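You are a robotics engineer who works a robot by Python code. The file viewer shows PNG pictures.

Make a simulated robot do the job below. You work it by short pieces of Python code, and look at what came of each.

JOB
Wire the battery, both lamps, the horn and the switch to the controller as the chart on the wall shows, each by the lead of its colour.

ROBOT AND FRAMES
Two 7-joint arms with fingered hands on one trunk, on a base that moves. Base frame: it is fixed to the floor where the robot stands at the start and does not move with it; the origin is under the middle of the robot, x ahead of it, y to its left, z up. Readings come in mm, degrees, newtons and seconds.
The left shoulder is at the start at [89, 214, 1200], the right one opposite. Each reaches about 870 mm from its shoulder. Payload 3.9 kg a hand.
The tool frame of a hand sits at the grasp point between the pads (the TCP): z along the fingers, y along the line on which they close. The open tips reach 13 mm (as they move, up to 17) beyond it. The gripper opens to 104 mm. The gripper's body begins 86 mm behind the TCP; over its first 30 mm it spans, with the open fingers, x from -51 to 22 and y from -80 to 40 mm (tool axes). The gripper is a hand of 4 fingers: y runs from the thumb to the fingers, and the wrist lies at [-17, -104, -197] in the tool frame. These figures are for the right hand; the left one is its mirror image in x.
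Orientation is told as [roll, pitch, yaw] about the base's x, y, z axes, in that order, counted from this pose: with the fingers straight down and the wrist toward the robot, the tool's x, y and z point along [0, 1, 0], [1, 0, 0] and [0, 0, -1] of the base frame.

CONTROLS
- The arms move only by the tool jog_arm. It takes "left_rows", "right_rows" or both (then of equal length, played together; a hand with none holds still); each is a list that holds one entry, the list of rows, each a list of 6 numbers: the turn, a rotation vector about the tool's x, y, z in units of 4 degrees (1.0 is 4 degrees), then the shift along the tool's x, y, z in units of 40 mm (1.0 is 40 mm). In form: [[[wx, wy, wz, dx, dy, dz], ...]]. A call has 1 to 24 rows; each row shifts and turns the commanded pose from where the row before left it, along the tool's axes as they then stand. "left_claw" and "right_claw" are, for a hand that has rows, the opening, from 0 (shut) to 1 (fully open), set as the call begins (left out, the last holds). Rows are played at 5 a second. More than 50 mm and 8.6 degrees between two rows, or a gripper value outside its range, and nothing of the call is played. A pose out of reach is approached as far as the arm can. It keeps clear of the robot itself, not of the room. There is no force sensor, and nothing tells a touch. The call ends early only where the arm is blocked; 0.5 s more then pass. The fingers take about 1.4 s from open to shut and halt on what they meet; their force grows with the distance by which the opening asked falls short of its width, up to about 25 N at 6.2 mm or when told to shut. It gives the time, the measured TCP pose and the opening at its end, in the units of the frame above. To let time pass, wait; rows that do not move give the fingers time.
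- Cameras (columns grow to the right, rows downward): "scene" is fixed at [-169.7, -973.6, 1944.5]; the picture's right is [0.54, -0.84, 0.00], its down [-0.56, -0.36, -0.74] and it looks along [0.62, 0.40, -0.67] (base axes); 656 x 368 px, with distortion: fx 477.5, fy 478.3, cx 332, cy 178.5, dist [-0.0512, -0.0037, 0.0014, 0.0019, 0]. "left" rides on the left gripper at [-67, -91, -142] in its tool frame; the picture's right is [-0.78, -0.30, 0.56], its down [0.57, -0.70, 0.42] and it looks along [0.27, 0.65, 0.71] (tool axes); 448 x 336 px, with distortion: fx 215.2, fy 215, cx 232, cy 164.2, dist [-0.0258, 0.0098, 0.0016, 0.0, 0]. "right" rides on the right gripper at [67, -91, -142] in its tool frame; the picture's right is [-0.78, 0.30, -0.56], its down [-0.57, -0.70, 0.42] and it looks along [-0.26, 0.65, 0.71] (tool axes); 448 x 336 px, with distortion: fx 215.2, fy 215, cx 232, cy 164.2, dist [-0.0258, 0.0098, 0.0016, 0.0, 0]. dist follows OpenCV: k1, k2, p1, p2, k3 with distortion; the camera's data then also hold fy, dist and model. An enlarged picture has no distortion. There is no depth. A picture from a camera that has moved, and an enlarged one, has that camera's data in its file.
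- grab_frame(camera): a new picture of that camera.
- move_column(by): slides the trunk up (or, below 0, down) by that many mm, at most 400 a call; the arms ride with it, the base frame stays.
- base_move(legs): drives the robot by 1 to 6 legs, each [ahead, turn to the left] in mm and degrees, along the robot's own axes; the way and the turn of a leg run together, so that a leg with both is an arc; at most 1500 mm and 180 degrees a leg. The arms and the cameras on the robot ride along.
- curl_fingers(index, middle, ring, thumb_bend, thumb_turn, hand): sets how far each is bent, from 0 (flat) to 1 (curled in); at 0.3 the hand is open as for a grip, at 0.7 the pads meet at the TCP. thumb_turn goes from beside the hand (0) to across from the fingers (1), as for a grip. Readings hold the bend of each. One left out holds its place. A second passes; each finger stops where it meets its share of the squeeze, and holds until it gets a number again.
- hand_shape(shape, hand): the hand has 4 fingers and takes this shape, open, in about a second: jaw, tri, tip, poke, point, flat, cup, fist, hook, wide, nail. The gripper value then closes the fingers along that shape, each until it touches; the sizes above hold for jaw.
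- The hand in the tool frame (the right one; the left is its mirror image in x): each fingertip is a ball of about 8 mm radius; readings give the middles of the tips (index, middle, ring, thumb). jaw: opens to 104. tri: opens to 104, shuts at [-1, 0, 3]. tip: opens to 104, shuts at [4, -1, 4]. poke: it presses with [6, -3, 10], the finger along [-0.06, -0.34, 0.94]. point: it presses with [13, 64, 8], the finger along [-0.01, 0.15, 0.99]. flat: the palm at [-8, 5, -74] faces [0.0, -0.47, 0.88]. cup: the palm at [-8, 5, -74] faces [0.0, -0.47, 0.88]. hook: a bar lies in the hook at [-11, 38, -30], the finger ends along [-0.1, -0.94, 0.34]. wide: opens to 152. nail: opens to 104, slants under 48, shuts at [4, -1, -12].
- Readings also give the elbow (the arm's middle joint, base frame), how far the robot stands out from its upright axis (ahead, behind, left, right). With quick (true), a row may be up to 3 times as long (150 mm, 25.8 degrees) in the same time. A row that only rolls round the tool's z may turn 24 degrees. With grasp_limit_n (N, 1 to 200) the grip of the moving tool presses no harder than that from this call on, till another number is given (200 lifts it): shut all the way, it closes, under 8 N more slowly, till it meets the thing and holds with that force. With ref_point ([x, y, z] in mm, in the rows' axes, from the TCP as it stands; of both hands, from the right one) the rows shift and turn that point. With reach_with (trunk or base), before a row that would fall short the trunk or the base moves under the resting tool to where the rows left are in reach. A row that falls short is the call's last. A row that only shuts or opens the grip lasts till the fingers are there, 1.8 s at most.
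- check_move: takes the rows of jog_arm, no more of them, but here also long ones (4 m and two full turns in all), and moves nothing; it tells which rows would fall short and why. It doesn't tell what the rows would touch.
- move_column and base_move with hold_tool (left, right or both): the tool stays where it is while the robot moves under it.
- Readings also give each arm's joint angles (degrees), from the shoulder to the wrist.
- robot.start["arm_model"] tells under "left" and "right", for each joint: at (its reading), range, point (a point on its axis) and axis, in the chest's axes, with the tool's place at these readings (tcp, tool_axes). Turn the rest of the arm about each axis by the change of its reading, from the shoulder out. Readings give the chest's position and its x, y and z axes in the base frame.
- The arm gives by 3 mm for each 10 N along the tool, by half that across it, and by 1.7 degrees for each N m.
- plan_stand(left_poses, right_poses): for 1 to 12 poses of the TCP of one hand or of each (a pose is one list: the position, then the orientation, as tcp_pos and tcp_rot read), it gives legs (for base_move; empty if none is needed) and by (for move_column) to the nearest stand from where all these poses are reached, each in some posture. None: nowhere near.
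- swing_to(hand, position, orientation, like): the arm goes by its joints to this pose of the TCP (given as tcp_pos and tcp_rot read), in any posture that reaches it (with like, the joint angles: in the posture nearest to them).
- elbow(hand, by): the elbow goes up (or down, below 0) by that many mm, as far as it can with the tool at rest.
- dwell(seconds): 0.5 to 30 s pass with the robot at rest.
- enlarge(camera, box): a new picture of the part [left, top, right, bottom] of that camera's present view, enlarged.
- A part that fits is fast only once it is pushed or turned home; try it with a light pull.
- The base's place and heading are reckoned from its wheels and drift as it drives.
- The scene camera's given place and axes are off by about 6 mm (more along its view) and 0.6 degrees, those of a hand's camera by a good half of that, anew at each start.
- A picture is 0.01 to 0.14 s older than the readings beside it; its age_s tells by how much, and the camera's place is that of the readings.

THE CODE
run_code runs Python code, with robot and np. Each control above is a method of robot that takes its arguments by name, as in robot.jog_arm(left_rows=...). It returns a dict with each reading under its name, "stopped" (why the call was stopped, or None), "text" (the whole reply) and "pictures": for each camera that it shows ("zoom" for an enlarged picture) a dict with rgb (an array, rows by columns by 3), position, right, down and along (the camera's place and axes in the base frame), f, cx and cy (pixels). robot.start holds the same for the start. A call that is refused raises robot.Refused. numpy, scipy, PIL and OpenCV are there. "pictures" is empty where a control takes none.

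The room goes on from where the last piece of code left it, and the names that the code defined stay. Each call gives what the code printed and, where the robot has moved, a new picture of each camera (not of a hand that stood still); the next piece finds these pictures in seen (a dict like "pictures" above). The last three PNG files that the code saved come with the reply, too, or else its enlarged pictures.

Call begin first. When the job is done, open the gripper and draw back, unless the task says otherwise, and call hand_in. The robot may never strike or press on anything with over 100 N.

Request:
begin()

```text
The code runs in /workdir/runs/start0.
time_s: 0.0
left_tcp_pos: [574.3, -105.2, 1254.8]
left_tcp_rot: [0.0, 0.0, 0.1]
left_finger_gap: 103.8
left_shape: jaw
left_bend: [0.3, 0.3, 0.3, 0.3, 0.98]
left_fingertips: [[-11.9, 58.9, 4.0], [10.6, 59.9, 4.2], [35.2, 60.3, -0.3], [0.3, -60.4, 0.7]]
left_joint angles: [114.2, 29.5, -62.6, 61.7, -104.3, 94.4, -124.8]
left_elbow: [345.6, 210.7, 1335.1]
right_tcp_pos: [415.9, -441.9, 1268.3]
right_tcp_rot: [0.0, 0.0, 0.0]
right_finger_gap: 103.7
right_shape: jaw
right_bend: [0.3, 0.3, 0.3, 0.3, 0.98]
right_fingertips: [[12.4, 58.7, 3.9], [-10.1, 61.0, 3.6], [-35.5, 59.0, 0.3], [0.4, -60.1, 0.7]]
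right_joint angles: [21.8, 80.0, 38.5, 114.9, 87.4, -115.2, 24.8]
right_elbow: [142.8, -505.3, 1158.0]
trunk travel left (down, up): [-625.0, 315.0]
robot x, y, heading: [4.0, 3.0, -0.0]
stands out: [650.0, 235.0, 292.0, 577.0]
chest position: [-0.2, -0.1, 1171.8]
chest axes: [[1.0, 0.0, -0.0002], [0.0, 1.0, 0.0002], [0.0002, -0.0002, 1.0]]
at 0 s; pictures: scene, right, left
```

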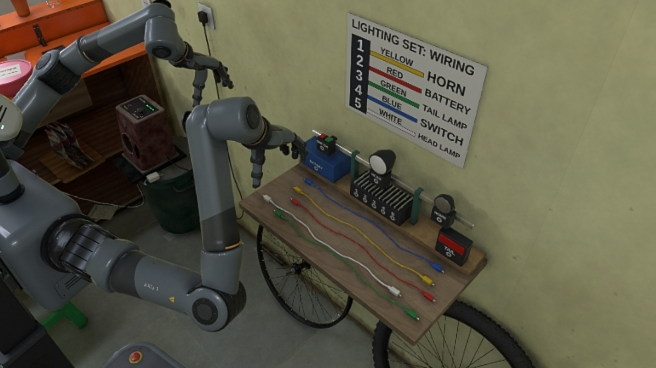

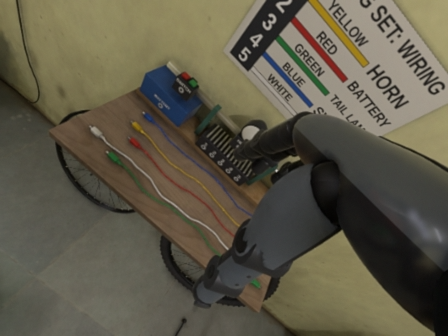

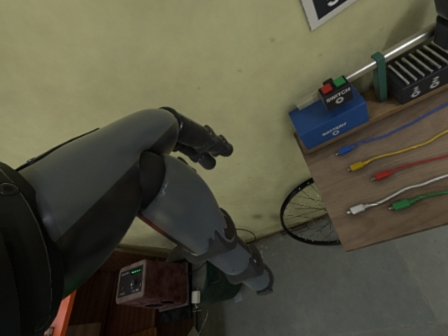

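```python
import json
print({k:(v if k not in('pictures','text') else None) for k,v in robot.start.items()})
from PIL import Image
def save(p,name,scale=1):
    im=Image.fromarray(np.asarray(p['rgb']).astype('uint8'))
    if scale!=1: im=im.resize((int(im.width*scale),int(im.height*scale)),Image.LANCZOS)
    im.save(name)
r=robot.enlarge(camera='scene',box=[230,110,500,350]); z0=r['pictures']['zoom']; print(r['text']); print({k:v for k,v in z0.items() if k!='rgb'},z0['rgb'].shape); save(z0,'a.png')
r=robot.enlarge(camera='scene',box=[290,115,420,230]); z1=r['pictures']['zoom']; save(z1,'b.png')
r=robot.enlarge(camera='scene',box=[370,170,490,330]); z2=r['pictures']['zoom']; save(z2,'c.png')
for c,p in robot.start['pictures'].items(): print(c,{k:v for k,v in p.items() if k!='rgb'})
```

```text
{'stopped': None, 'text': None, 'time_s': 0.0, 'left_tcp_pos': [574.3, -105.2, 1254.8], 'left_tcp_rot': [0.0, 0.0, 0.1], 'left_finger_gap': 103.8, 'left_shape': 'jaw', 'left_bend': [0.3, 0.3, 0.3, 0.3, 0.98], 'left_fingertips': [[-11.9, 58.9, 4.0], [10.6, 59.9, 4.2], [35.2, 60.3, -0.3], [0.3, -60.4, 0.7]], 'left_joint angles': [114.2, 29.5, -62.6, 61.7, -104.3, 94.4, -124.8], 'left_elbow': [345.6, 210.7, 1335.1], 'right_tcp_pos': [415.9, -441.9, 1268.3], 'right_tcp_rot': [0.0, 0.0, 0.0], 'right_finger_gap': 103.7, 'right_shape': 'jaw', 'right_bend': [0.3, 0.3, 0.3, 0.3, 0.98], 'right_fingertips': [[12.4, 58.7, 3.9], [-10.1, 61.0, 3.6], [-35.5, 59.0, 0.3], [0.4, -60.1, 0.7]], 'right_joint angles': [21.8, 80.0, 38.5, 114.9, 87.4, -115.2, 24.8], 'right_elbow': [142.8, -505.3, 1158.0], 'trunk travel left (down, up)': [-625.0, 315.0], 'robot x, y, heading': [4.0, 3.0, -0.0], 'stands out': [650.0, 235.0, 292.0, 577.0], 'chest position': [-0.2, -0.1, 1171.8], 'chest axes': [[1.0, 0.0, -0.0002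], [0.0, 1.0, 0.0002], [0.0002, -0.0002, 1.0]], 'pictures': None, 'arm_model': {'left': {'at': [114.24, 29.49, -62.65, 61.74, -104.27, 94.41, -124.75], 'range': [[-66.0, 170.0], [-23.0, 147.0], [-147.0, 147.0], [2.0, 144.0], [-164.0, 164.0], [-115.0, 115.0], [-172.0, 172.0]], 'point': [[69.8, 153.8, 0.1], [88.5, 214.7, 27.7], [165.8, 222.1, 66.5], [345.6, 210.2, 163.3], [413.7, 136.9, 216.0], [467.8, -88.1, 279.0], [500.9, -88.0, 235.1]], 'axis': [[0.0001, -0.9554, -0.2953], [-0.4108, -0.2693, 0.8711], [-0.8908, -0.0851, -0.4464], [0.4542, -0.2016, -0.8678], [-0.4076, 0.8192, -0.4035], [0.6558, 0.5701, 0.4949], [-0.6023, -0.0001, 0.7983]], 'slides': [False, False, False, False, False, False, False], 'tcp': [572.3, -104.8, 82.5], 'tool_axes': [[-0.0002, 1.0, 0.0001], [1.0, 0.0002, 0.0006], [0.0006, 0.0001, -1.0]]}, 'right': {'at': [21.84, 80.03, 38.53, 114.87, 87.45, -115.17, 24.8], 'range': [[-66.0, 170.0], [-23.0, 147.0], [-147.0, 147.0], [2.0, 144.0], [-164.0, 164.0], [-115.0, 115.0], [-172.0, 172.0]], 'point': [[69.8, -153.3, 0.1], [77.4, -222.4, 1.5], [92.2, -307.0, -10.8], [142.0, -505.4, -14.0], [196.8, -490.8, 83.9], [310.1, -458.6, 292.7], [343.2, -458.6, 248.8]], 'axis': [[-0.0001, -0.9553, 0.2957], [-0.9282, -0.11, -0.3556], [0.1698, -0.9752, -0.1416], [-0.8373, -0.2186, 0.5012], [0.4001, 0.3798, 0.834], [0.335, -0.9077, 0.2526], [0.6019, -0.0001, -0.7986]], 'slides': [False, False, False, False, False, False, False], 'tcp': [414.6, -441.8, 96.2], 'tool_axes': [[-0.0001, 1.0, -0.0002], [1.0, 0.0001, 0.0001], [0.0001, -0.0002, -1.0]]}}}
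1.54 times; it has an f, cx and cy of its own
{'position': array([-169.7, -973.6, 1944.5]), 'right': array([ 0.5411, -0.8409,  0.    ]), 'down': array([-0.5645, -0.3633, -0.7412]), 'along': array([ 0.6233,  0.4011, -0.6713]), 'f': 736.2, 'cx': 276.6, 'cy': 106.3, 'age_s': 0.024} (373, 656, 3)
scene {'position': array([-169.7, -973.6, 1944.5]), 'right': array([ 0.5411, -0.8409,  0.    ]), 'down': array([-0.5645, -0.3633, -0.7412]), 'along': array([ 0.6233,  0.4011, -0.6713]), 'f': 477.5, 'cx': 332.0, 'cy': 178.5, 'fy': 478.3, 'dist': array([-0.0512, -0.0037,  0.0014,  0.0019,  0.    ]), 'model': 'radial', 'age_s': 0.024}
right {'position': array([ 323.2, -374.5, 1410.2]), 'right': array([ 0.2963, -0.7763,  0.5564]), 'down': array([-0.7006, -0.5726, -0.4258]), 'along': array([ 0.6492, -0.2637, -0.7135]), 'f': 215.2, 'cx': 232.0, 'cy': 164.2, 'fy': 215.0, 'dist': array([-0.0258,  0.0098,  0.0016,  0.    ,  0.    ]), 'model': 'radial', 'age_s': 0.023}
left {'position': array([ 482.1, -172.2, 1395.6]), 'right': array([-0.2967, -0.7754, -0.5575]), 'down': array([-0.7014,  0.573 , -0.4239]), 'along': array([ 0.6481,  0.2652, -0.7138]), 'f': 215.2, 'cx': 232.0, 'cy': 164.2, 'fy': 215.0, 'dist': array([-0.0258,  0.0098,  0.0016,  0.    ,  0.    ]), 'model': 'radial', 'age_s': 0.018}
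at 0 s; pictures: a.png, b.png, c.png
```

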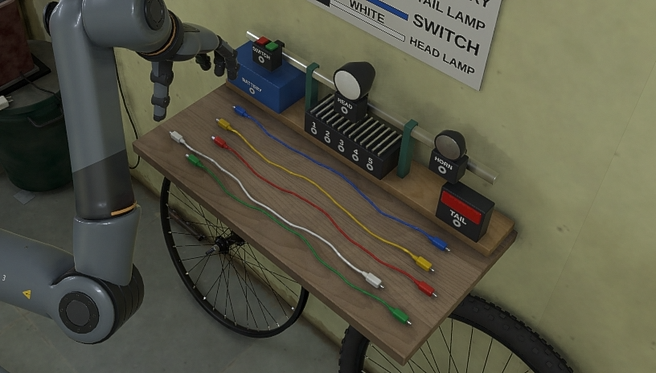

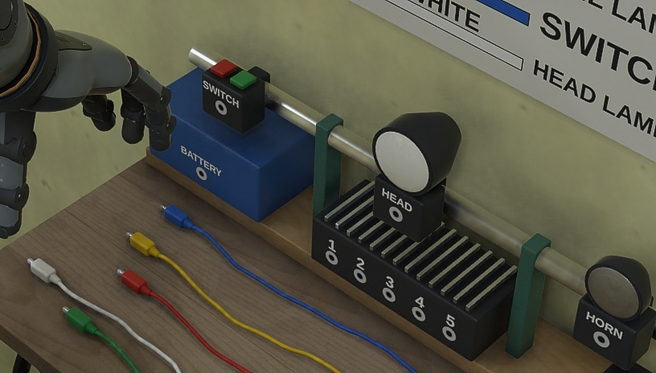

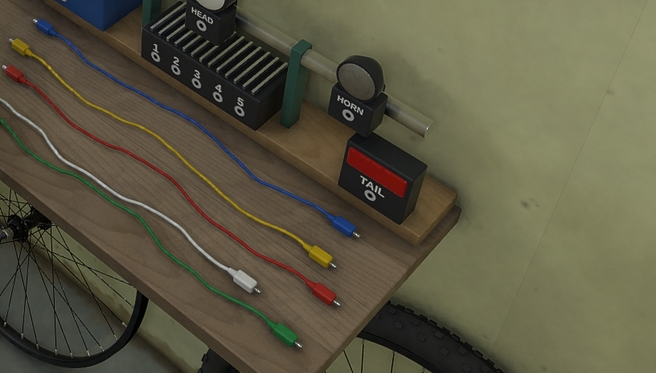

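```python
r=robot.enlarge(camera='scene',box=[335,5,500,175]); zc=r['pictures']['zoom']; save(zc,'a.png')
r=robot.enlarge(camera='right',box=[40,50,300,300]); zr=r['pictures']['zoom']; save(zr,'b.png',2); print(r['text'])
r=robot.enlarge(camera='left',box=[280,30,448,260]); zl=r['pictures']['zoom']; save(zl,'c.png',2); print(r['text'])
for z in (z0,z1,z2,zr,zl): print({k:v for k,v in z.items() if k!='rgb'},z['rgb'].shape)
```

```text
1.31 times; it has an f, cx and cy of its own
1.42 times; it has an f, cx and cy of its own
{'position': array([-169.7, -973.6, 1944.5]), 'right': array([ 0.5411, -0.8409,  0.    ]), 'down': array([-0.5645, -0.3633, -0.7412]), 'along': array([ 0.6233,  0.4011, -0.6713]), 'f': 736.2, 'cx': 276.6, 'cy': 106.3, 'age_s': 0.024} (373, 656, 3)
{'position': array([-169.7, -973.6, 1944.5]), 'right': array([ 0.5411, -0.8409,  0.    ]), 'down': array([-0.5645, -0.3633, -0.7412]), 'along': array([ 0.6233,  0.4011, -0.6713]), 'f': 1548.4, 'cx': 253.2, 'cy': 206.1, 'age_s': 0.024} (373, 656, 3)
{'position': array([-169.7, -973.6, 1944.5]), 'right': array([ 0.5411, -0.8409,  0.    ]), 'down': array([-0.5645, -0.3633, -0.7412]), 'along': array([ 0.6233,  0.4011, -0.6713]), 'f': 1105.6, 'cx': 99.5, 'cy': 19.9, 'age_s': 0.024} (373, 656, 3)
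{'position': array([ 323.2, -374.5, 1410.2]), 'right': array([ 0.2963, -0.7763,  0.5564]), 'down': array([-0.7006, -0.5726, -0.4258]), 'along': array([ 0.6492, -0.2637, -0.7135]), 'f': 281.5, 'cx': 306.9, 'cy': 152.8, 'age_s': 0.023} (333, 448, 3)
{'position': array([ 482.1, -172.2, 1395.6]), 'right': array([-0.2967, -0.7754, -0.5575]), 'down': array([-0.7014,  0.573 , -0.4239]), 'along': array([ 0.6481,  0.2652, -0.7138]), 'f': 305.5, 'cx': 109.8, 'cy': 195.0, 'age_s': 0.018} (333, 448, 3)
at 0 s; pictures: a.png, b.png, c.png
```

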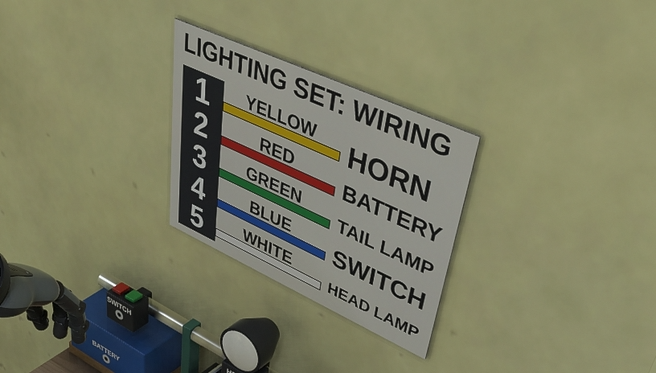

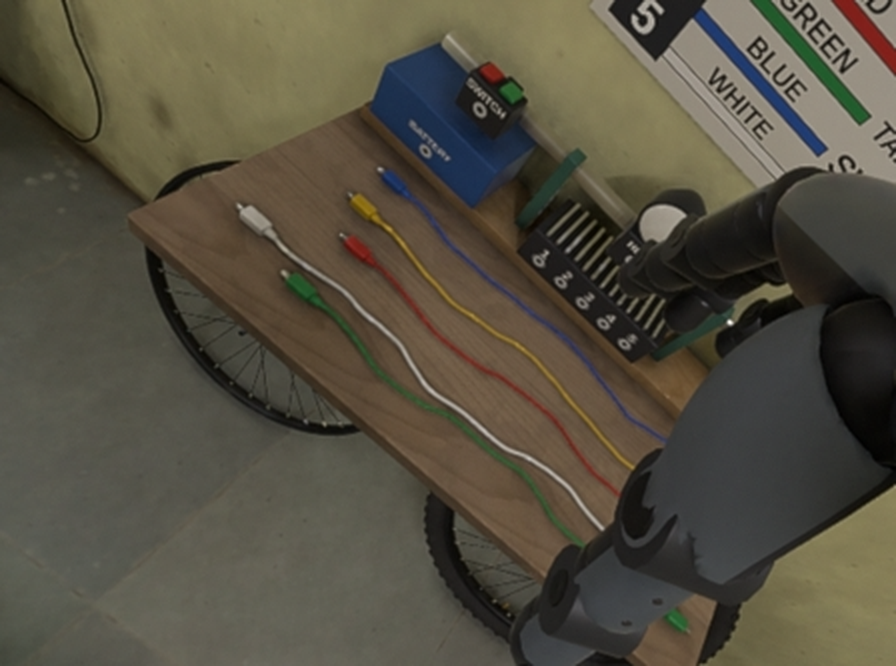

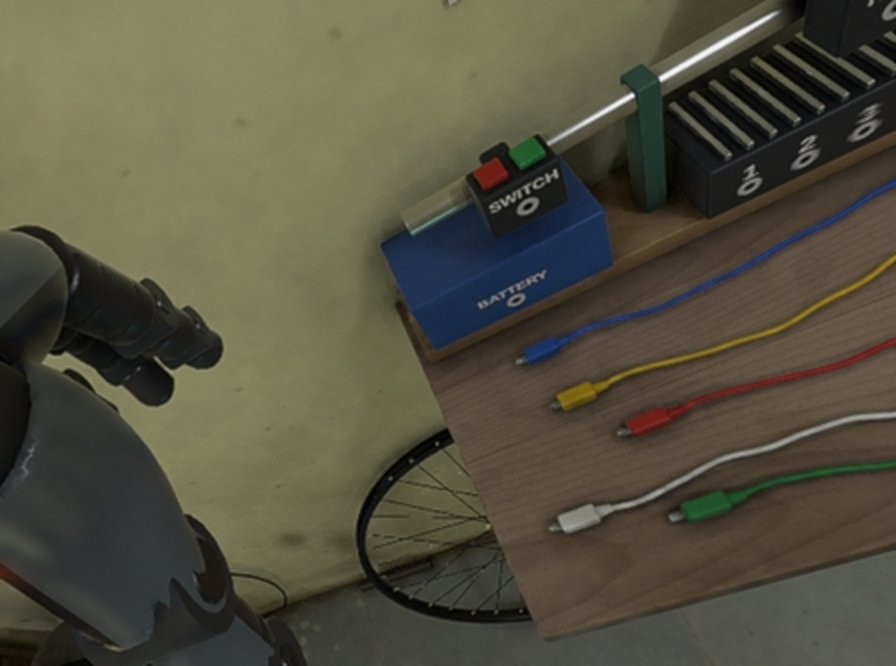

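```python
import cv2
from scipy.spatial.transform import Rotation as Rot
np.set_printoptions(precision=1,suppress=True,linewidth=150)
def camR(p):
    M=np.array([p['right'],p['down'],p['along']],float).T
    U,S,Vt=np.linalg.svd(M); return U@Vt
def ray(p,u,v):
    if 'dist' in p and p.get('dist') is not None:
        K=np.array([[p['f'],0,p['cx']],[0,p.get('fy',p['f']),p['cy']],[0,0,1]])
        x,y=cv2.undistortPoints(np.array([[[u,v]]],float),K,np.array(p['dist'],float))[0,0]
    else: x,y=(u-p['cx'])/p['f'],(v-p['cy'])/p['f']
    d=camR(p)@np.array([x,y,1.]); return np.array(p['position'],float),d/np.linalg.norm(d)
def proj(p,X):
    X=np.atleast_2d(np.array(X,float)); c=(X-np.array(p['position']))@camR(p)
    x=c[:,0]/c[:,2]; y=c[:,1]/c[:,2]
    if 'dist' in p and p.get('dist') is not None:
        k1,k2,p1,p2,k3=p['dist']; r2=x*x+y*y; g=1+k1*r2+k2*r2**2+k3*r2**3
        x,y=x*g+2*p1*x*y+p2*(r2+2*x*x), y*g+p1*(r2+2*y*y)+2*p2*x*y
    return np.squeeze(np.c_[p['f']*x+p['cx'],p.get('fy',p['f'])*y+p['cy']])
def tri(obs):
    A=np.zeros((3,3));b=np.zeros(3);rs=[ray(*o) for o in obs]
    for o,d in rs:
        M=np.eye(3)-np.outer(d,d);A+=M;b+=M@o
    X=np.linalg.solve(A,b)
    return X,np.array([np.linalg.norm(np.cross(X-o,d)) for o,d in rs])
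def onz(p,u,v,z):
    o,d=ray(p,u,v); return o+d*(z-o[2])/d[2]
F={'bat':[(z1,202,173),(zr,427/2,150/2),(zl,516/2,299/2)],
'sw':[(z1,221,107),(zr,480/2,109/2),(zl,527/2,206/2)],
'c1':[(z1,331,257),(zr,540/2,260/2),(zl,749/2,187/2)],
'c2':[(z1,360,276),(zr,561/2,281/2),(zl,805/2,159/2)],
'c3':[(z1,389,295),(zr,583/2,301/2),(zl,865/2,130/2)],
'c5':[(z1,450,335),(zr,626/2,343/2)],
'blueL':[(z1,177,216),(zr,395/2,183/2),(zl,541/2,350/2)],
'yelL':[(z1,143,244),(zr,365/2,207/2),(zl,576/2,396/2)],
'redL':[(z1,135,281),(zr,357/2,248/2),(zl,648/2,421/2)],
'whL':[(z1,43,270),(zr,256/2,220/2),(zl,578/2,518/2)],
'grL':[(z1,80,320),(zr,301/2,287/2),(zl,706/2,506/2)],
'corner':[(z0,133,143),(zr,129/2,214/2),(zl,543/2,639/2)]}
for k,o in F.items(): print(k,*tri(o))
```

```text
bat [ 811.1 -277.1  900.1] [2.7 2.4 1.6]
sw [ 805.6 -306.2 1002.9] [2.6 2.5 1.7]
c1 [ 776.5 -453.   900.1] [1.9 0.6 1.3]
c2 [ 770.1 -488.9  899.3] [1.7 1.2 0.9]
c3 [ 763.2 -524.7  899.8] [1.2 0.9 1.2]
c5 [ 749.5 -597.4  899.7] [0.2 0.2]
blueL [ 775.  -269.6  863.3] [3.1 3.  0.7]
yelL [ 721.7 -264.6  863.6] [3.1 2.5 0.8]
redL [ 673.  -288.9  864.6] [4.  4.3 0.9]
whL [ 635.1 -204.4  866.4] [3.7 4.2 0.5]
grL [ 601.4 -275.9  865.2] [3.9 4.2 0.5]
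corner [ 576.1 -132.6  859.1] [5.2 4.3 0.9]
at 0 s; pictures: none, as the robot has not moved
```

```python
import time
ang=np.arctan2(-27,144.4); U=np.array([np.cos(ang),np.sin(ang),0]); V=np.array([-np.sin(ang),np.cos(ang),0]); Z=np.array([0,0,1.])
B=np.c_[U,V,Z]
def tob(X): return np.array(X)@B
def frb(X): return B@np.array(X,float)
for k,o in F.items(): print(k,tob(tri(o)[0]))
for k,(u,v) in dict(blueR=(345,227),yelR=(320,256),redR=(323,294),whR=(245,281),grR=(285,335)).items(): print(k,tob(onz(z2,u,v,863)))
for k,(u,v) in dict(fr=(403,361),br=(516,233),fl=(133,143)).items(): print(k,tob(onz(z0,u,v,857)))
print('tail',tob(onz(z2,370,195,900)),'horn',tob(onz(z2,348,115,1003)),'head',tob(onz(z1,396,214,1003)))
for sh in ['tip','nail','tri']:
    r=robot.hand_shape(shape=sh,hand='right'); print(sh,r['right_bend'],r['right_fingertips'],r['right_finger_gap'])
    for c in (0.3,0.15,0):
        r=robot.jog_arm(right_rows=[[[0]*6]],right_claw=c); print(c,r['right_bend'],r['right_fingertips'],r['right_finger_gap'])
print(r['text'])
r=robot.hand_shape(shape='tip',hand='right')
r=robot.jog_arm(right_rows=[[[0]*6]],right_claw=0.15)
```

```text
bat [ 848.3 -123.3  900.1]
sw [ 848.2 -152.9 1002.9]
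c1 [ 846.5 -302.6  900.1]
c2 [ 846.9 -339.1  899.3]
c3 [ 846.6 -375.4  899.8]
c5 [ 846.5 -449.5  899.7]
blueL [ 811.4 -122.5  863.3]
yelL [ 758.1 -127.5  863.6]
redL [ 714.7 -160.3  864.6]
whL [661.8 -84.1 866.4]
grL [ 641.9 -160.6  865.2]
corner [590.6 -24.5 859.1]
blueR [ 813.1 -639.7  863. ]
yelR [ 757.4 -642.2  863. ]
redR [ 716.3 -675.1  863. ]
whR [ 669.  -599.4  863. ]
grR [ 643.3 -675.1  863. ]
fr [ 584.1 -725.   857. ]
br [ 935.4 -725.4  857. ]
fl [596.7 -24.4 857. ]
tail [ 846.  -646.6  900. ] horn [ 846.3 -596.6 1003. ] head [ 848.6 -375.4 1003. ]
tip [0.32, 0.9, 0.93, 0.3, 0.98] [[12.1, 58.3, 2.7], [-10.5, -3.1, -40.9], [-29.9, -7.2, -50.6], [0.4, -60.1, 0.7]] 98.1
0.3 [0.63, 0.93, 0.95, 0.6, 1.0] [[7.7, 18.0, 4.1], [-11.2, -2.9, -46.2], [-30.0, -7.4, -55.0], [0.5, -20.8, 2.9]] 27.2
0.15 [0.65, 0.93, 0.95, 0.65, 1.0] [[8.5, 13.6, 3.8], [-11.2, -2.9, -46.2], [-29.8, -7.3, -54.2], [0.0, -15.8, 2.2]] 13.7
0 [0.71, 0.94, 0.96, 0.7, 1.0] [[7.0, 1.3, 4.1], [-11.0, -2.4, -47.7], [-29.7, -6.7, -55.3], [-2.0, -4.8, 1.8]] 0.0
nail [0.34, 0.93, 0.95, 0.35, 0.98] [[11.9, 55.1, 3.8], [-10.9, -3.2, -45.5], [-29.6, -7.4, -54.4], [0.2, -55.7, 2.4]] 91.8
0.3 [0.7, 0.93, 0.95, 0.5, 1.0] [[8.7, 22.5, -12.7], [-11.5, -3.6, -46.8], [-29.6, -7.4, -54.4], [0.5, -24.0, -12.9]] 31.5
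0.15 [0.73, 0.93, 0.95, 0.5, 1.0] [[8.7, 13.8, -11.6], [-10.8, -3.1, -45.2], [-30.3, -6.9, -54.9], [0.0, -15.7, -13.2]] 15.9
0 [0.77, 0.93, 0.95, 0.55, 1.0] [[6.6, 2.2, -12.6], [-10.8, -2.8, -47.2], [-30.3, -6.9, -54.9], [0.4, -7.8, -13.1]] 0.0
tri [0.34, 0.33, 0.95, 0.35, 0.98] [[10.7, 51.5, 5.7], [-11.5, 55.8, 3.6], [-29.4, -7.4, -54.6], [-0.3, -57.2, 1.7]] 94.4
0.3 [0.58, 0.59, 0.95, 0.58, 1.0] [[8.8, 23.1, 4.1], [-10.6, 22.5, 3.9], [-29.4, -7.4, -54.6], [0.2, -23.2, 2.4]] 31.3
0.15 [0.66, 0.66, 0.95, 0.64, 1.0] [[8.2, 12.3, 4.0], [-11.4, 13.7, 2.3], [-29.4, -7.4, -54.6], [-0.4, -11.8, 1.8]] 14.2
0 [0.7, 0.72, 0.96, 0.7, 1.0] [[7.8, 5.6, 4.1], [-11.0, 2.7, 3.5], [-30.3, -7.2, -55.8], [-1.0, -3.7, 2.2]] 0.0
time_s: 16.1
left_tcp_pos: [574.2, -105.2, 1254.8]
left_tcp_rot: [0.0, 0.0, 0.1]
left_finger_gap: 103.8
left_shape: jaw
left_bend: [0.3, 0.3, 0.3, 0.3, 0.98]
left_fingertips: [[-11.9, 58.9, 4.0], [10.6, 59.9, 4.2], [35.2, 60.3, -0.3], [0.3, -60.4, 0.7]]
left_joint angles: [114.2, 29.5, -62.6, 61.7, -104.3, 94.4, -124.8]
left_elbow: [345.6, 210.7, 1335.1]
right_tcp_pos: [415.9, -441.9, 1268.3]
right_tcp_rot: [0.0, 0.0, 0.0]
right_finger_gap: 0.0
right_shape: tri
right_bend: [0.7, 0.72, 0.96, 0.7, 1.0]
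right_fingertips: [[7.8, 5.6, 4.1], [-11.0, 2.7, 3.5], [-30.3, -7.2, -55.8], [-1.0, -3.7, 2.2]]
right_joint angles: [21.8, 80.0, 38.5, 114.9, 87.5, -115.2, 24.8]
right_elbow: [142.8, -505.3, 1158.0]
right joints allow a turn about the tool's z of: [50.0, -80.0]
trunk travel left (down, up): [-625.0, 315.0]
robot x, y, heading: [4.0, 3.0, -0.0]
stands out: [650.0, 235.0, 292.0, 577.0]
chest position: [-0.2, -0.1, 1171.8]
chest axes: [[1.0, 0.0, -0.0002], [0.0, 1.0, 0.0002], [0.0002, -0.0002, 1.0]]
at 19 s; pictures: scene, right
```

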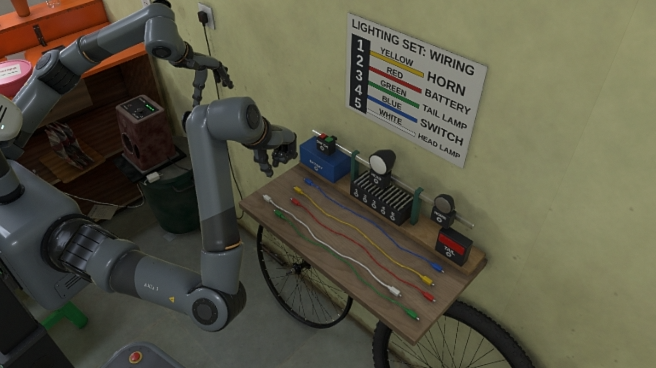

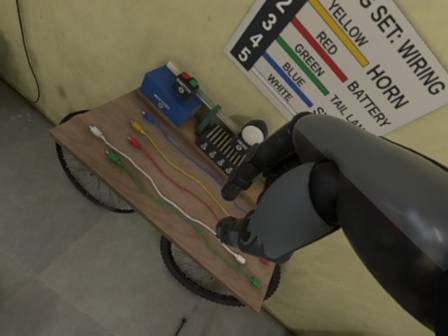

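```python
from scipy.optimize import least_squares
AM=robot.start['arm_model']
R0=np.array([[0,1,0],[1,0,0],[0,0,-1.]]).T
def rpy2R(r): return Rot.from_euler('xyz',r,degrees=True).as_matrix()@R0
def R2rpy(R): return Rot.from_matrix(R@R0.T).as_euler('xyz',degrees=True)
def rodr(a,t):
    K=np.array([[0,-a[2],a[1]],[a[2],0,-a[0]],[-a[1],a[0],0]]); return np.eye(3)+np.sin(t)*K+(1-np.cos(t))*K@K
AMn={h:dict(at=np.array(m['at']),rg=np.array(m['range']),pt=np.array(m['point']),ax=np.array(m['axis'])/np.linalg.norm(m['axis'],axis=1)[:,None],tcp=np.array(m['tcp']),R=np.array(m['tool_axes']).T) for h,m in AM.items()}
def fk(h,q,full=False):
    m=AMn[h];R=np.eye(3);t=np.zeros(3);P=[];A=[]
    for i in range(7):
        P.append(R@m['pt'][i]+t);A.append(R@m['ax'][i])
        Ri=rodr(m['ax'][i],np.radians(q[i]-m['at'][i])); t=t+R@(m['pt'][i]-Ri@m['pt'][i]); R=R@Ri
    p=R@m['tcp']+t;Rt=R@m['R']
    return (p,Rt,np.array(P),np.array(A)) if full else (p,Rt)
def ik(h,p,R,q0,it=60,k=0.15):
    m=AMn[h];q=np.array(q0,float);lo,hi=m['rg'].T;mid=(lo+hi)/2;hw=(hi-lo)/2
    for n in range(it):
        pc,Rc,P,A=fk(h,q,True)
        e=np.r_[(p-pc)/300,Rot.from_matrix(R@Rc.T).as_rotvec()]
        J=np.r_[np.cross(A,pc-P).T/300,A.T]
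        Ji=J.T@np.linalg.inv(J@J.T+1e-3*np.eye(6))
        g=-((q-mid)/hw)**5*k*(n<it-10)
        dq=Ji@e+(np.eye(7)-Ji@J)@g
        dq*=min(1,0.35/max(1e-9,abs(dq).max()))
        q=np.clip(q+np.degrees(dq),lo,hi)
    pc,Rc=fk(h,q); err=np.linalg.norm(p-pc)+300*Rot.from_matrix(R@Rc.T).magnitude()
    return q,err,np.minimum(q-lo,hi-q).min()
rng=np.random.default_rng(0)
def iks(h,p,R,n=8):
    m=AMn[h];out=[]
    for i in range(n):
        q0=rng.uniform(m['rg'][:,0]*0.7+m['rg'][:,1]*0.3*0,m['rg'][:,1]*0.7); q0[3]=rng.uniform(40,110)
        q,e,mg=ik(h,p,R,q0)
        if e<2: out.append((mg,q))
    return sorted(out,key=lambda a:-a[0])
def gR(h,d,tilt,roll=0):
    "tool rotation holding a plug that points along horizontal d, fingers tilted forward by tilt"
    d=np.array(d,float);d/=np.linalg.norm(d);t=np.radians(tilt)
    dn=-Z+d*d[2];dn/=np.linalg.norm(dn)
    z=dn*np.cos(t)+d*np.sin(t);x=d*np.cos(t)-dn*np.sin(t)
    if h=='left':x=-x
    R=np.c_[x,np.cross(z,x),z]
    return rodr(d,np.radians(roll))@R
t0=time.time()
ex=np.array([1.,0,0]);ey=np.array([0,1.,0])
for ub in (150,250):
  for zc_ in (1100,1250):
    print('ub',ub,'chest',zc_)
    for nm,p,R in [('pickL',[720,230,865],gR('right',ey,20)),('bat',[825,252,900],gR('right',ex,20)),('sw',[825,222,1003],gR('right',ex,20)),('c3',[825,0,900],gR('right',ex,20)),('tail',[825,-270,900],gR('right',ex,20)),('pickR',[720,-280,865],gR('right',-ey,20))]:
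        s=iks('right',np.array(p)-[ub,0,zc_],R,6)
        print('  ',nm,len(s),(round(s[0][0]),s[0][1],fk('right',s[0][1],True)[2][3]) if s else None)
print(time.time()-t0)
```

```text
ub 150 chest 1100
   pickL 3 (38, array([  95.7,   15.4,  -86.3,   69. , -116.7,   53.8,  -87.1]), array([ 376.7, -170. ,   39.6]))
   bat 0 None
   sw 0 None
   c3 5 (20, array([ 103.1,   11. , -101.8,   39.6,  -98. ,   94.7,  -37.5]), array([ 368.1, -140.7,   62.4]))
   tail 5 (30, array([  97.6,   55.7, -101.5,   75.3, -109.1,   84.7,  -42.4]), array([ 333.3, -358.2,   94.2]))
   pickR 2 (9, array([100.9, -13.5, 118.5,  65.2,  51.3, 105.2, -28.3]), array([349.8, -85.4,  20.4]))
ub 150 chest 1250
   pickL 4 (20, array([ 46.7,  -3.4, -64.9,  65.3,   7.1, -59.2,  87.5]), array([ 283.5, -149.7, -193.5]))
   bat 0 None
   sw 0 None
   c3 3 (17, array([  86.2,   -3.5, -101.5,   19. , -108.1,   84.8,  -38.3]), array([ 349.4, -100.2,  -42.1]))
   tail 5 (41, array([  83.8,   44.9, -104. ,   65.3, -115.5,   74.4,  -34.7]), array([ 357.4, -331.9,   15.5]))
   pickR 3 (9, array([  72.7,   30.1,  -92.2,   48. ,  101.1, -105.8, -142.5]), array([ 364.5, -278.4,  -58.6]))
ub 250 chest 1100
   pickL 6 (39, array([ 112.1,   15.9,  -98.6,   87.9, -112.6,   52.8,  -62.5]), array([ 357.7, -149.1,  116.4]))
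   bat 0 None
   sw 0 None
   c3 2 (22, array([ 113.4,   21. , -109.4,   71.5,  -86.1,   93.1,  -17.9]), array([ 359. , -174.2,  126.7]))
   tail 5 (25, array([ 100.4,   69. , -102.7,  101.6, -110.6,   89.8,  -30.5]), array([ 289.5, -406.7,  113.8]))
   pickR 4 (10, array([  94.4,   60.2, -110.5,   80.4,  -64.3,  105. ,   36.5]), array([ 320.9, -383. ,   80.4]))
ub 250 chest 1250
   pickL 6 (28, array([  88.5,    6.2,  -98.9,   77.3, -136.3,   53.8,  -59.5]), array([ 368.4, -140.2,  -16.8]))
   bat 0 None
   sw 0 None
   c3 4 (25, array([  93.1,   11.8, -106.6,   60.8, -102.3,   89.6,  -13.3]), array([ 375.5, -160.9,   11.2]))
   tail 4 (31, array([  79.8,   58.5,  -98.7,   93.2, -124.4,   83.6,  -22.3]), array([ 322.1, -392.7,   22.1]))
   pickR 3 (20, array([  76. ,   50.9,  -99.9,   88.8,  107.6,  -95.4, -124.4]), array([ 337.6, -368.2,   -8.8]))
4.5341033935546875
at 19 s; pictures: none, as the robot has not moved
```

```python
tasks=[('blue',[811,-125,865],gR('right',ey,25)),('green',[642,-160,865],gR('right',ey,25)),('white',[662,-85,865],gR('right',ey,25)),
('bat',[828,-123,900],gR('right',ex,25)),('sw',[828,-153,1003],gR('right',ex,25)),('c3',[828,-375,900],gR('right',ex,25)),('head',[828,-375,1003],gR('right',ex,25))]
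res=[];t0=time.time()
qs=[np.array([90,30,-100,80,-110,70,-40.]),np.array([40,30,-30,80,40,-60,90.]),np.array([60,40,-60,80,-120,70,-40.])]
for ub in (200,280):
 for vb in (-200,-100,0):
  for hd in (-20,0,20):
   for zc_ in (1150,1280):
    Rb=rodr(Z,np.radians(hd));ms=[]
    for nm,p,R in tasks:
        pp=Rb.T@(np.array(p)-[ub,vb,zc_]);q,e,mg=ik('right',pp,Rb.T@R,qs[0],40)
        ms.append(mg if e<3 else -1)
    res.append((min(ms),ub,vb,hd,zc_,np.round(ms)))
for a in sorted(res,key=lambda a:-a[0])[:16]: print(a)
print(time.time()-t0)
```

```text
(np.float64(28.19437744298635), 200, 0, -20, 1150, array([30., 29., 33., 29., 28., 44., 38.]))
(np.float64(17.78754364339271), 200, -200, 0, 1150, array([46., 20., 28., 21., 18., 30., 24.]))
(np.float64(12.810619746309044), 200, 0, 0, 1150, array([46., 13., 15., 28., 24., 40., 32.]))
(np.float64(12.747523587103103), 280, -100, -20, 1150, array([48., 13., 22., 21., 24., 35., 30.]))
(np.float64(12.256910818377492), 280, 0, -20, 1150, array([44., 12., 16., 30., 27., 40., 34.]))
(np.float64(11.946581668217107), 200, -100, 0, 1150, array([50., 12., 21., 25., 22., 33., 27.]))
(np.float64(8.528620968619432), 200, -100, -20, 1150, array([48., 30., 34.,  9., 22., 38., 33.]))
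(np.float64(8.015671430107716), 280, 0, -20, 1280, array([43., 16.,  8., 28., 32., 37., 41.]))
(np.float64(7.619010504669973), 200, 0, -20, 1280, array([ 8., 27., 20., 17., 32., 41., 44.]))
(np.float64(7.577345911412095), 200, 0, 0, 1280, array([42., 13.,  8., 35., 30., 36., 41.]))
(np.float64(7.169809549697391), 280, -200, 0, 1150, array([33.,  7., 21., 20., 18., 26., 21.]))
(np.float64(3.1586532279251287), 200, -200, 20, 1150, array([34.,  3., 16., 20., 16., 25., 17.]))
(np.float64(2.790664115568177), 280, -100, -20, 1280, array([31.,  3.,  4., 10., 24., 37., 36.]))
(np.float64(2.701986800190781), 200, -100, 0, 1280, array([32.,  3.,  4., 31., 27., 39., 35.]))
(np.float64(0.8482070340289738), 200, 0, 20, 1150, array([35.,  3.,  1., 23., 16., 38., 31.]))
(np.float64(0.5737390005669631), 200, -200, 0, 1280, array([30.,  2., 10.,  1., 23., 37., 31.]))
5.378938674926758
at 19 s; pictures: none, as the robot has not moved
```

```python
S={}
def upd(r):
    for k,v in r.items():
        if k not in('pictures',): S[k]=v
    if r.get('stopped'): print('STOPPED:',r['stopped'])
    return r
upd(r)
def pose(h): return np.array(S[h+'_tcp_pos'],float),rpy2R(S[h+'_tcp_rot'])
def mkrows(p0,R0_,p1,R1,step=25,astep=6,nmin=1):
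    rv=Rot.from_matrix(R0_.T@R1).as_rotvec();n=int(max(nmin,np.ceil(np.linalg.norm(p1-p0)/step),np.ceil(np.degrees(np.linalg.norm(rv))/astep)))
    rows=[];Rc=R0_.copy();dR=Rot.from_rotvec(rv/n).as_matrix()
    for i in range(n):
        rows.append([float(a) for a in np.r_[np.degrees(rv/n)/4,Rc.T@(p1-p0)/n/40]]);Rc=Rc@dR
    return rows
def play(h,rows,**kw):
    r=None
    for i in range(0,len(rows),24):
        r=upd(robot.jog_arm(**{h+'_rows':[rows[i:i+24]]},**kw))
        if r.get('stopped'): break
    return r
def err(h,p,R):
    pc,Rc=pose(h);return np.array(p)-pc,np.degrees(Rot.from_matrix(R@Rc.T).magnitude())
def go(h,p,R=None,step=25,astep=6,fix=1,tol=0.5,**kw):
    p=np.array(p,float);p0,Rc=pose(h);R=Rc if R is None else R
    r=play(h,mkrows(p0,Rc,p,R,step,astep),**kw)
    for i in range(fix):
        e,a=err(h,p,R)
        if r.get('stopped') or (np.linalg.norm(e)<tol and a<0.4) or np.linalg.norm(e)>15: break
        r=play(h,mkrows(*pose(h),p,R,step,astep))
    e,a=err(h,p,R)
    if np.linalg.norm(e)>1.5 or a>1: print('go err',h,e,round(a,1),r['text'][:200])
    return r
def claw(h,c,**kw): return upd(robot.jog_arm(**{h+'_rows':[[[0]*6]],h+'_claw':float(c)},**kw))
def frame(cam): return upd(robot.grab_frame(camera=cam))['pictures'][cam]
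def zoomat(cam,X,w,pic=None):
    pic=pic or frame(cam);u,v=proj(pic,X);H,W=pic['rgb'].shape[:2];hh=w*H/W
    l=float(np.clip(u-w/2,0,W-w));t=float(np.clip(v-hh/2,0,H-hh))
    return robot.enlarge(camera=cam,box=[int(round(l)),int(round(t)),int(round(l+w)),int(round(t+hh))])['pictures']['zoom']
p,R=pose('right')
za=zoomat('scene',p+R@[0,-10,-50],170);save(za,'a.png',1.5)
zb=zoomat('left',frb([700,-150,862]),90);save(zb,'b.png',2)
print(zb['f'],za['f'])
sc=frame('scene')
for uv in [(195,165),(170,228),(60,200),(320,328),(100,368)]: print(uv,tob(onz(sc,*uv,0)))
```

```text
1036.9 1828.0
(195, 165) [1073.  1200.6    0. ]
(170, 228) [670.2 855.3   0. ]
(60, 200) [ 335.8 1524.8    0. ]
(320, 328) [ 804.5 -164.9    0. ]
(100, 368) [ 11.5 381.8   0. ]
at 19 s; pictures: a.png, b.png
```

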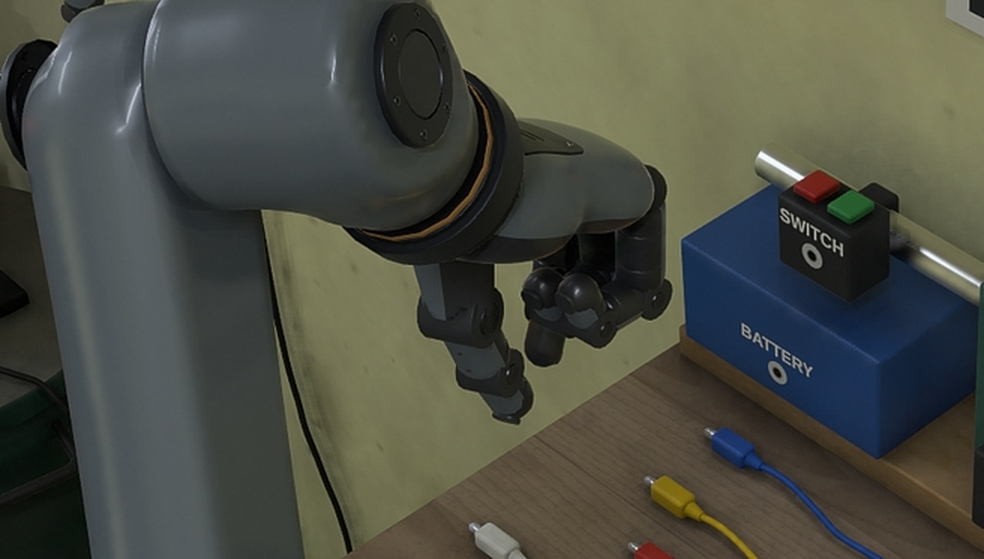

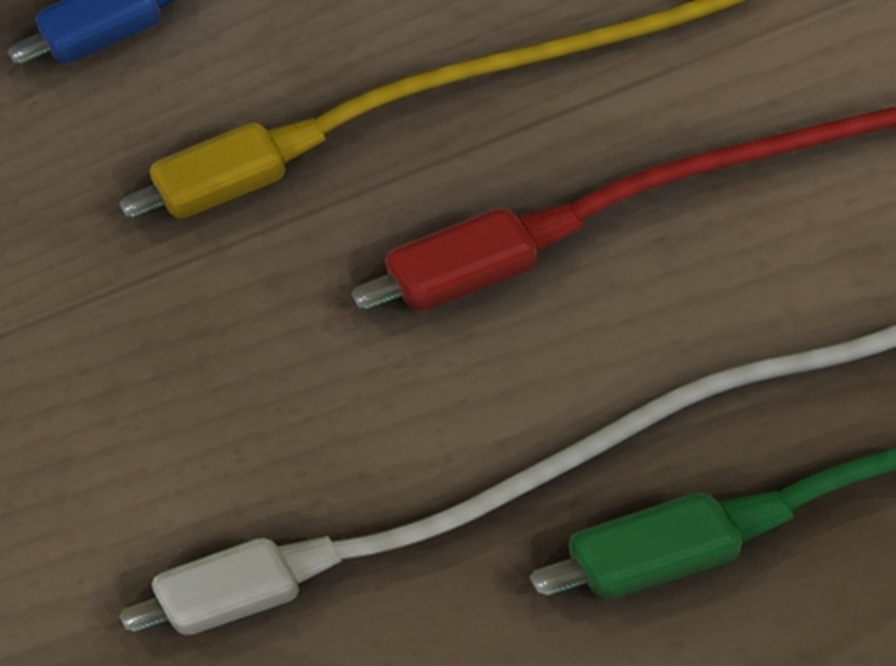

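```python
def camtool(h):
    pc=robot.start['pictures'][h];p=np.array(robot.start[h+'_tcp_pos']);R=rpy2R(robot.start[h+'_tcp_rot'])
    return R.T@(pc['position']-p),R.T@camR(pc)
CT={h:camtool(h) for h in('left','right')}
print(CT)
def chest(): return np.array(S['chest position'],float),np.array(S['chest axes'],float).T
def ikw(h,p,R,q0=None,it=60):
    c,C=chest();return ik(h,C.T@(p-c),C.T@R,S[h+'_joint angles'] if q0 is None else q0,it)
def iksw(h,p,R,n=8):
    c,C=chest();return iks(h,C.T@(p-c),C.T@R,n)
def armpts(h,q):
    c,C=chest();p,R,P,A=fk(h,q,True);return c+P@C.T
def lookpose(h,cpos,tgt,roll,off=(-0.35,0.0)):
    # tool pose with the camera at cpos and tgt at normalised image place off (x mirrored for left)
    t,Rc=CT[h];d=np.array(tgt,float)-cpos;d/=np.linalg.norm(d)
    a=np.array([off[0]*(1 if h=='right' else -1),off[1],1.]);a/=np.linalg.norm(a)
    rt=np.cross(d,Z);rt/=np.linalg.norm(rt);W=np.c_[rt,np.cross(d,rt),d]
    r2=np.cross([0,1,0],a);r2/=np.linalg.norm(r2);A=np.c_[r2,np.cross(a,r2),a]
    Rw=rodr(d,np.radians(roll))@W@A.T;R=Rw@Rc.T
    return np.array(cpos,float)-R@t,R
pR=np.array([480,-330,1220.]);RR=gR('right',ex,25)
s=iksw('right',pR,RR,10)
for a in s: print('R',a,armpts('right',a[1])[3])
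for roll in range(-180,180,30):
    p,R=lookpose('left',np.array([470,20,1230.]),pR+[0,0,30],roll);s=iksw('left',p,R,5)
    print(roll,p,R2rpy(R),(round(s[0][0]),s[0][1],armpts('left',s[0][1])[3]) if s else None)
```

```text
{'left': (array([ -66.8,  -92.3, -140.8]), array([[-0.8,  0.6,  0.3],
       [-0.3, -0.7,  0.6],
       [ 0.6,  0.4,  0.7]])), 'right': (array([  67.4,  -92.7, -141.9]), array([[-0.8, -0.6, -0.3],
       [ 0.3, -0.7,  0.6],
       [-0.6,  0.4,  0.7]]))}
R (np.float64(14.91280476642325), array([  1.4, 132.1,  27.2, 128.9,  97.4, -95.3, 145.4])) [  93.3 -428.2 1376.4]
R (np.float64(3.449941841595397), array([  71. ,  -19.6,   31.4,  112.4,  -81.2, -110.6,   39.7])) [ 325.2  -81.6 1085.5]
R (np.float64(3.4370908203678816), array([  71. ,  -19.6,   31.4,  112.4,  -81.2, -110.5,   39.7])) [ 325.1  -81.5 1085.6]
R (np.float64(3.4370876783902027), array([  71. ,  -19.6,   31.4,  112.4,  -81.2, -110.5,   39.7])) [ 325.1  -81.5 1085.6]
R (np.float64(3.4065038825913874), array([  71. ,  -19.6,   31.4,  112.4,  -81.2, -110.5,   39.7])) [ 325.1  -81.4 1085.6]
R (np.float64(3.3975020471794792), array([  71. ,  -19.6,   31.4,  112.4,  -81.2, -110.5,   39.7])) [ 325.1  -81.4 1085.7]
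R (np.float64(2.936900974855604), array([  68.3,  -20.1,   31.5,  133.9,   92.9,  111.4, -161.1])) [ 320.7  -83.  1074. ]
-180 [ 415.2 -147.2 1272.9] [ 129.5   42.1 -130.2] (25, array([ 124.6,   66.9, -100.6,  118.7, -124.9,  -26.9,  100.5]), array([ 261.9,  372.6, 1371.4]))
-150 [ 406.5 -149.4 1238.7] [171.1  55.4 -96.4] (28, array([ 37.6,  20.9, -25.4, 116.3, -91.5,  52.5, -23.5]), array([280. , 290.3, 974.3]))
-120 [ 416.1 -151.1 1204.7] [-140.5   48.5  -55.6] (31, array([ 31.9,  18.7, -26.1, 113. , -93.2,  51.1, -61. ]), array([256.3, 285.3, 952.2]))
-90 [ 441.5 -151.8 1180.1] [-112.5   27.7  -36.1] (38, array([  38.6,   30.4,  -36.9,  106.3,  -75.5,   34.9, -102.5]), array([279. , 330. , 991.4]))
-60 [ 475.8 -151.3 1171.4] [-95.1   2.8 -29.6] (34, array([  33.7,   12.2,  -22.5,   96. ,  -86. ,   49.9, -137.7]), array([263.1, 253.3, 950.8]))
-30 [ 509.8 -149.8 1180.9] [-79.2 -22.8 -30.7] (40, array([ 67.1,  48.3, -69.2, 103.8,  20.3,  17.4, 124.7]), array([ 333.9,  366.6, 1132.8]))
0 [ 534.4 -147.6 1206.2] [-56.9 -46.8 -42. ] (52, array([ 65. ,  42.1, -59.4,  92.5,  -3.9,  25.3, 118.3]), array([ 342.1,  343.9, 1115.5]))
30 [ 543.1 -145.4 1240.4] [-10.8 -61.9 -78.7] (43, array([ 91.9,  54. , -85.7, 100.7,  49.1,  30.7,  56. ]), array([ 339.2,  356.5, 1246.6]))
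60 [ 533.4 -143.8 1274.4] [  45.5  -53.8 -125.8] (46, array([ 80. ,  50.8, -66.7,  97.6,  14.7,  28.2,  55.1]), array([ 343.9,  359. , 1197.5]))
90 [ 508.1 -143.1 1299.1] [  73.6  -31.6 -143.7] (46, array([ 72.3,  46.6, -52. ,  98.2, -16.2,  30.2,  52.3]), array([ 345.6,  353.6, 1161.5]))
120 [ 473.8 -143.6 1307.8] [  90.5   -6.2 -147.6] (7, array([ 137.7,   59.5, -115.9,  101.4, -117.7,  -45.7,  164.9]), array([ 249. ,  331.6, 1413.2]))
150 [ 439.8 -145.1 1298.2] [ 106.6   19.2 -144. ] (36, array([ 50.3,  17.6, -18.8, 107.5, -83.2,  57. ,  37.5]), array([ 326. ,  261.7, 1021.1]))
at 19 s; pictures: none, as the robot has not moved
```

```python
def wrap(a): return (a+180)%360-180
def drive(ub,vb,hd=0,back=False):
    c,C=chest();h0=np.degrees(np.arctan2(C[1,0],C[0,0]));t=frb([ub,vb,0]);d=t[:2]-c[:2];a=np.degrees(np.arctan2(d[1],d[0]));L=np.linalg.norm(d)
    if back: a+=180;L=-L
    legs=[[0,float(wrap(a-h0))],[float(L),0],[0,float(wrap(np.degrees(ang)+hd-a))]];print(legs)
    r=upd(robot.base_move(legs=legs));print(S['robot x, y, heading'],tob(S['chest position']));return r
r=drive(200,-150);print(r['text'])
```

```text
[[0, -47.41154609323087], [250.06162979571732, 0], [0, 36.82064172852711]]
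[165.2, -179.5, -10.1] [ 194.7 -145.4 1173. ]
time_s: 25.7
left_tcp_pos: [710.2, -381.9, 1254.1]
left_tcp_rot: [0.0, 0.0, -10.0]
left_finger_gap: 103.8
left_shape: jaw
left_bend: [0.3, 0.3, 0.3, 0.3, 0.98]
left_fingertips: [[-11.9, 58.9, 4.0], [10.6, 59.9, 4.2], [35.2, 60.3, -0.3], [0.3, -60.4, 0.7]]
left_joint angles: [114.3, 29.5, -62.7, 61.7, -104.2, 94.4, -124.7]
left_elbow: [542.9, -30.7, 1334.2]
right_tcp_pos: [496.4, -686.1, 1267.3]
right_tcp_rot: [0.0, 0.0, -10.0]
right_finger_gap: 15.9
right_shape: tip
right_bend: [0.64, 0.93, 0.95, 0.65, 1.0]
right_fingertips: [[8.1, 15.6, 4.2], [-11.3, -3.6, -45.0], [-29.7, -7.2, -53.6], [-0.4, -16.1, 3.2]]
right_joint angles: [21.9, 80.0, 38.5, 114.9, 87.4, -115.2, 24.8]
right_elbow: [218.8, -703.5, 1158.3]
trunk travel left (down, up): [-625.0, 315.0]
robot x, y, heading: [165.2, -179.5, -10.1]
stands out: [650.0, 236.0, 291.0, 577.0]
chest position: [164.7, -178.7, 1173.0]
chest axes: [[0.9846, -0.1746, 0.0], [0.1746, 0.9846, 0.0003], [-0.0001, -0.0003, 1.0]]
at 26 s; pictures: scene, right, left
```

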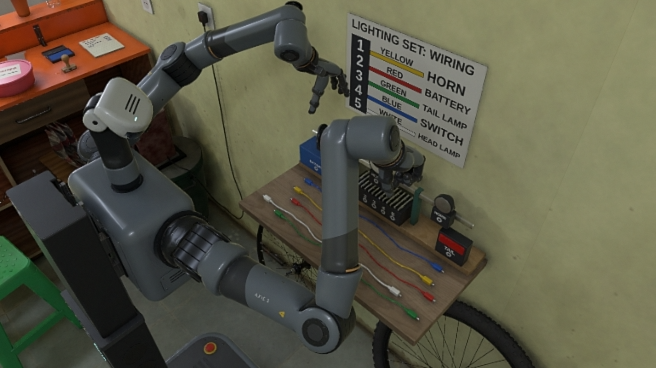

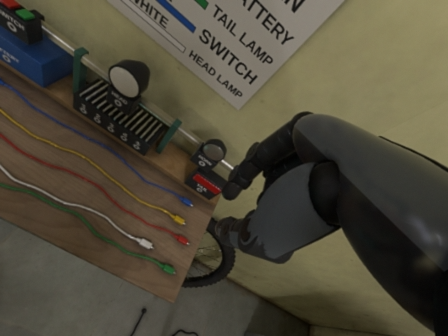

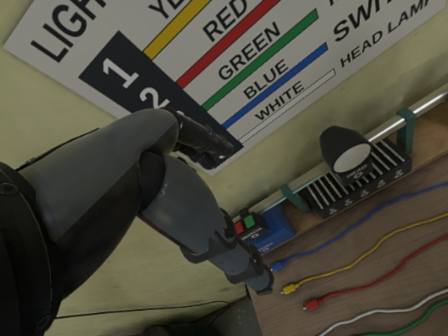

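```python
go('left',frb([650,120,1250]),step=40,fix=0);print(S['left_joint angles'])
pR=frb([730,-250,1020]);RR=gR('right',U,25)
for a in iksw('right',pR,RR,12): print('R',a,tob(armpts('right',a[1])[3]))
for roll in range(-180,180,30):
    p,R=lookpose('left',frb([700,80,1030]),pR+[0,0,30],roll);s=iksw('left',p,R,5)
    print(roll,tob(p),R2rpy(R),(round(s[0][0]),s[0][1],tob(armpts('left',s[0][1])[3]),tob(armpts('left',s[0][1])[5])) if s else None)
```

```text
go err left [ 1.3 -1.3 -1. ] 0.2 time_s: 28.2
left_tcp_pos: [659.7, -0.2, 1251.0]
left_tcp_rot: [0.0, -0.2, -10.1]
left_finger_gap: 103.8
left_shape: jaw
left_bend: [0.3, 0.3, 0.3, 0.3, 0.98]
left_fingertips: [[-11.9, 58.9, 4.0], [10
[85.1, 104.0, -45.0, 109.5, -78.8, 87.2, -147.8]
R (np.float64(20.874749399558667), array([ 118. ,   46.4, -108.7,  101.3,  -93.6,   94.1,  -10.4])) [ 525.2 -430.8 1347.3]
R (np.float64(20.810346292555764), array([ 117.9,   46.4, -108.6,  101.3,  -93.6,   94.2,  -10.4])) [ 525.3 -431.  1347. ]
R (np.float64(20.373580585475636), array([ 117.4,   46.6, -108. ,  101.3,  -94. ,   94.6,  -10.5])) [ 526.1 -432.3 1345.1]
R (np.float64(1.5868342826663593), array([ 119.6,   48.1, -110.9,  123.3,   87.9,  -93.5, -170.4])) [ 518.8 -437.5 1354. ]
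R (np.float64(1.5791080204792252), array([ 119.4,   48.2, -110.7,  123.3,   87.8,  -93.7, -170.4])) [ 519.3 -438.2 1352.9]
-180 [ 655.6  -90.2 1073.5] [ 129.7   41.9 -137.2] (19, array([ 48.1,  86.6, -77.4, 125.4,  14.5,  42.6, -96. ]), array([ 375.7,  352.2, 1177.8]), array([ 616.6,  129.1, 1059.5]))
-150 [ 647.1  -93.  1039.3] [ 171.2   55.3 -103.4] (37, array([  0.5,  25.1,  -7.9, 107. , -71.2,  72.8, -71. ]), array([293.9, 199.1, 908.6]), array([ 610.9,  126. , 1015.9]))
-120 [ 656.9  -94.2 1005.3] [-140.7   48.3  -62.7] (44, array([   2.5,   31.2,  -15.6,  100. ,  -63.2,   64.1, -110.6]), array([303.5, 222.8, 921.9]), array([627.9, 125. , 975.1]))
-90 [682.2 -93.4 980.6] [-112.7   27.6  -43.2] (29, array([   6.5,   20.5,   -9.6,   88.7,  -69.7,   70.1, -142.9]), array([326.5, 175.5, 904.5]), array([662.8, 126.6, 948.2]))
-60 [716.4 -90.8 971.9] [-95.2   2.7 -36.6] (45, array([ 57.6,  64.8, -94.2,  96.8,  34.1,  48.9, 126.6]), array([ 459.9,  299.1, 1125.7]), array([706.4, 130.2, 942.2]))
-30 [750.2 -87.1 981.5] [-79.4 -22.9 -37.6] (43, array([ 20.4,  20.4,  -2.2,  90.9, 111.3, -70.1,  -5.8]), array([397.6, 172.5, 929.1]), array([746.8, 134.9, 958.9]))
0 [ 774.7  -83.4 1006.8] [-57.1 -46.9 -48.9] (60, array([ 47.5,  55.4, -67.6,  80. ,  10.9,  55.2,  92. ]), array([ 463.7,  276.7, 1075.4]), array([773.7, 139.4, 993.9]))
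30 [ 783.2  -80.5 1041. ] [-10.9 -62.1 -85.7] (52, array([ 34.2,  39. , -31. ,  73.8, -29.2,  63.4,  89.6]), array([ 448.3,  232.8, 1000.4]), array([ 779.3,  142.6, 1037.6]))
60 [ 773.5  -79.4 1074.9] [  45.7  -54.  -133. ] (55, array([ 35.6,  47.8, -35.4,  83.2, -21.6,  60.5,  60.6]), array([ 442.6,  264.9, 1028. ]), array([ 762.4,  143.5, 1078.4]))
90 [ 748.1  -80.2 1099.6] [  73.7  -31.7 -150.8] (45, array([ 26.6,  32.9, -12.6,  89.1, -49.7,  70.3,  50.2]), array([422. , 220.1, 968.6]), array([ 727.4,  142. , 1105.3]))
120 [ 713.9  -82.8 1108.3] [  90.7   -6.3 -154.7] (37, array([ 29.8,  65.2, -38.8, 106.5, -14. ,  52.7,  -1.4]), array([ 393.7,  323.8, 1073.6]), array([ 683.8,  138.4, 1111.2]))
150 [ 680.1  -86.4 1098.7] [ 106.8   19.1 -151. ] (29, array([ 24.2,  71.1, -40. , 115.2, -13.3,  48.4, -35.8]), array([ 365.5,  340.5, 1086.5]), array([ 643.3,  133.7, 1094.4]))
at 28 s; pictures: scene, left
```

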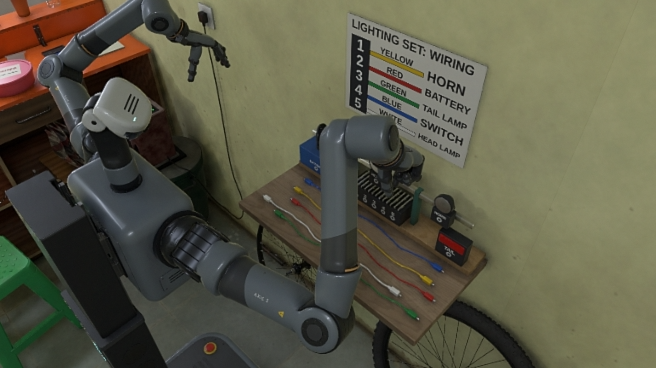

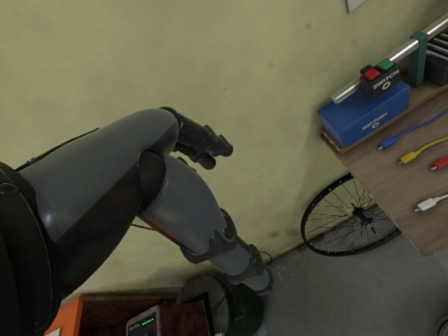

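```python
def swing(h,p,R,like):
    r=upd(robot.swing_to(hand=h,position=[float(a) for a in p],orientation=[float(a) for a in R2rpy(R)],like=[float(a) for a in like]))
    print(h,S[h+'_joint angles'],tob(S[h+'_tcp_pos']),err(h,p,R));return r
p=frb([690,-520,1190]);R=gR('right',U,40)
q,e,m=ikw('right',p,R,[118,46,-108,101,-93,94,-10]);print(q,e,m)
try: swing('right',p,R,q)
except robot.Refused as x: print(x)
p,R=lookpose('left',frb([560,250,1150]),frb([700,-150,1100]),30)
q,e,m=ikw('left',p,R,[34,39,-31,74,-29,63,90]);print(q,e,m,tob(p))
try: swing('left',p,R,q)
except robot.Refused as x: print(x)
```

```text
[ 103.2  112.6  -76.4  125.4 -112.5   95.6  -47.1] 4.753772580107193e-13 18.57432543747636
right [87.7, 112.9, -60.4, 125.1, -110.9, 95.0, -47.0] [ 690.4 -521.5 1189. ] (array([-0.1,  1.5,  1. ]), np.float64(0.19090436470375263))
[ -3.1  78.1   0.4 102.5 -13.   59.1  95.4] 4.980465774713557e-13 41.45483994640786 [ 679.5  115.2 1131.2]
left [-8.7, 92.5, -3.5, 106.0, 6.6, 57.3, 81.0] [ 678.2  115.3 1131.5] (array([ 1.3, -0.4, -0.3]), np.float64(0.32044001996275373))
at 39 s; pictures: scene, right, left
```

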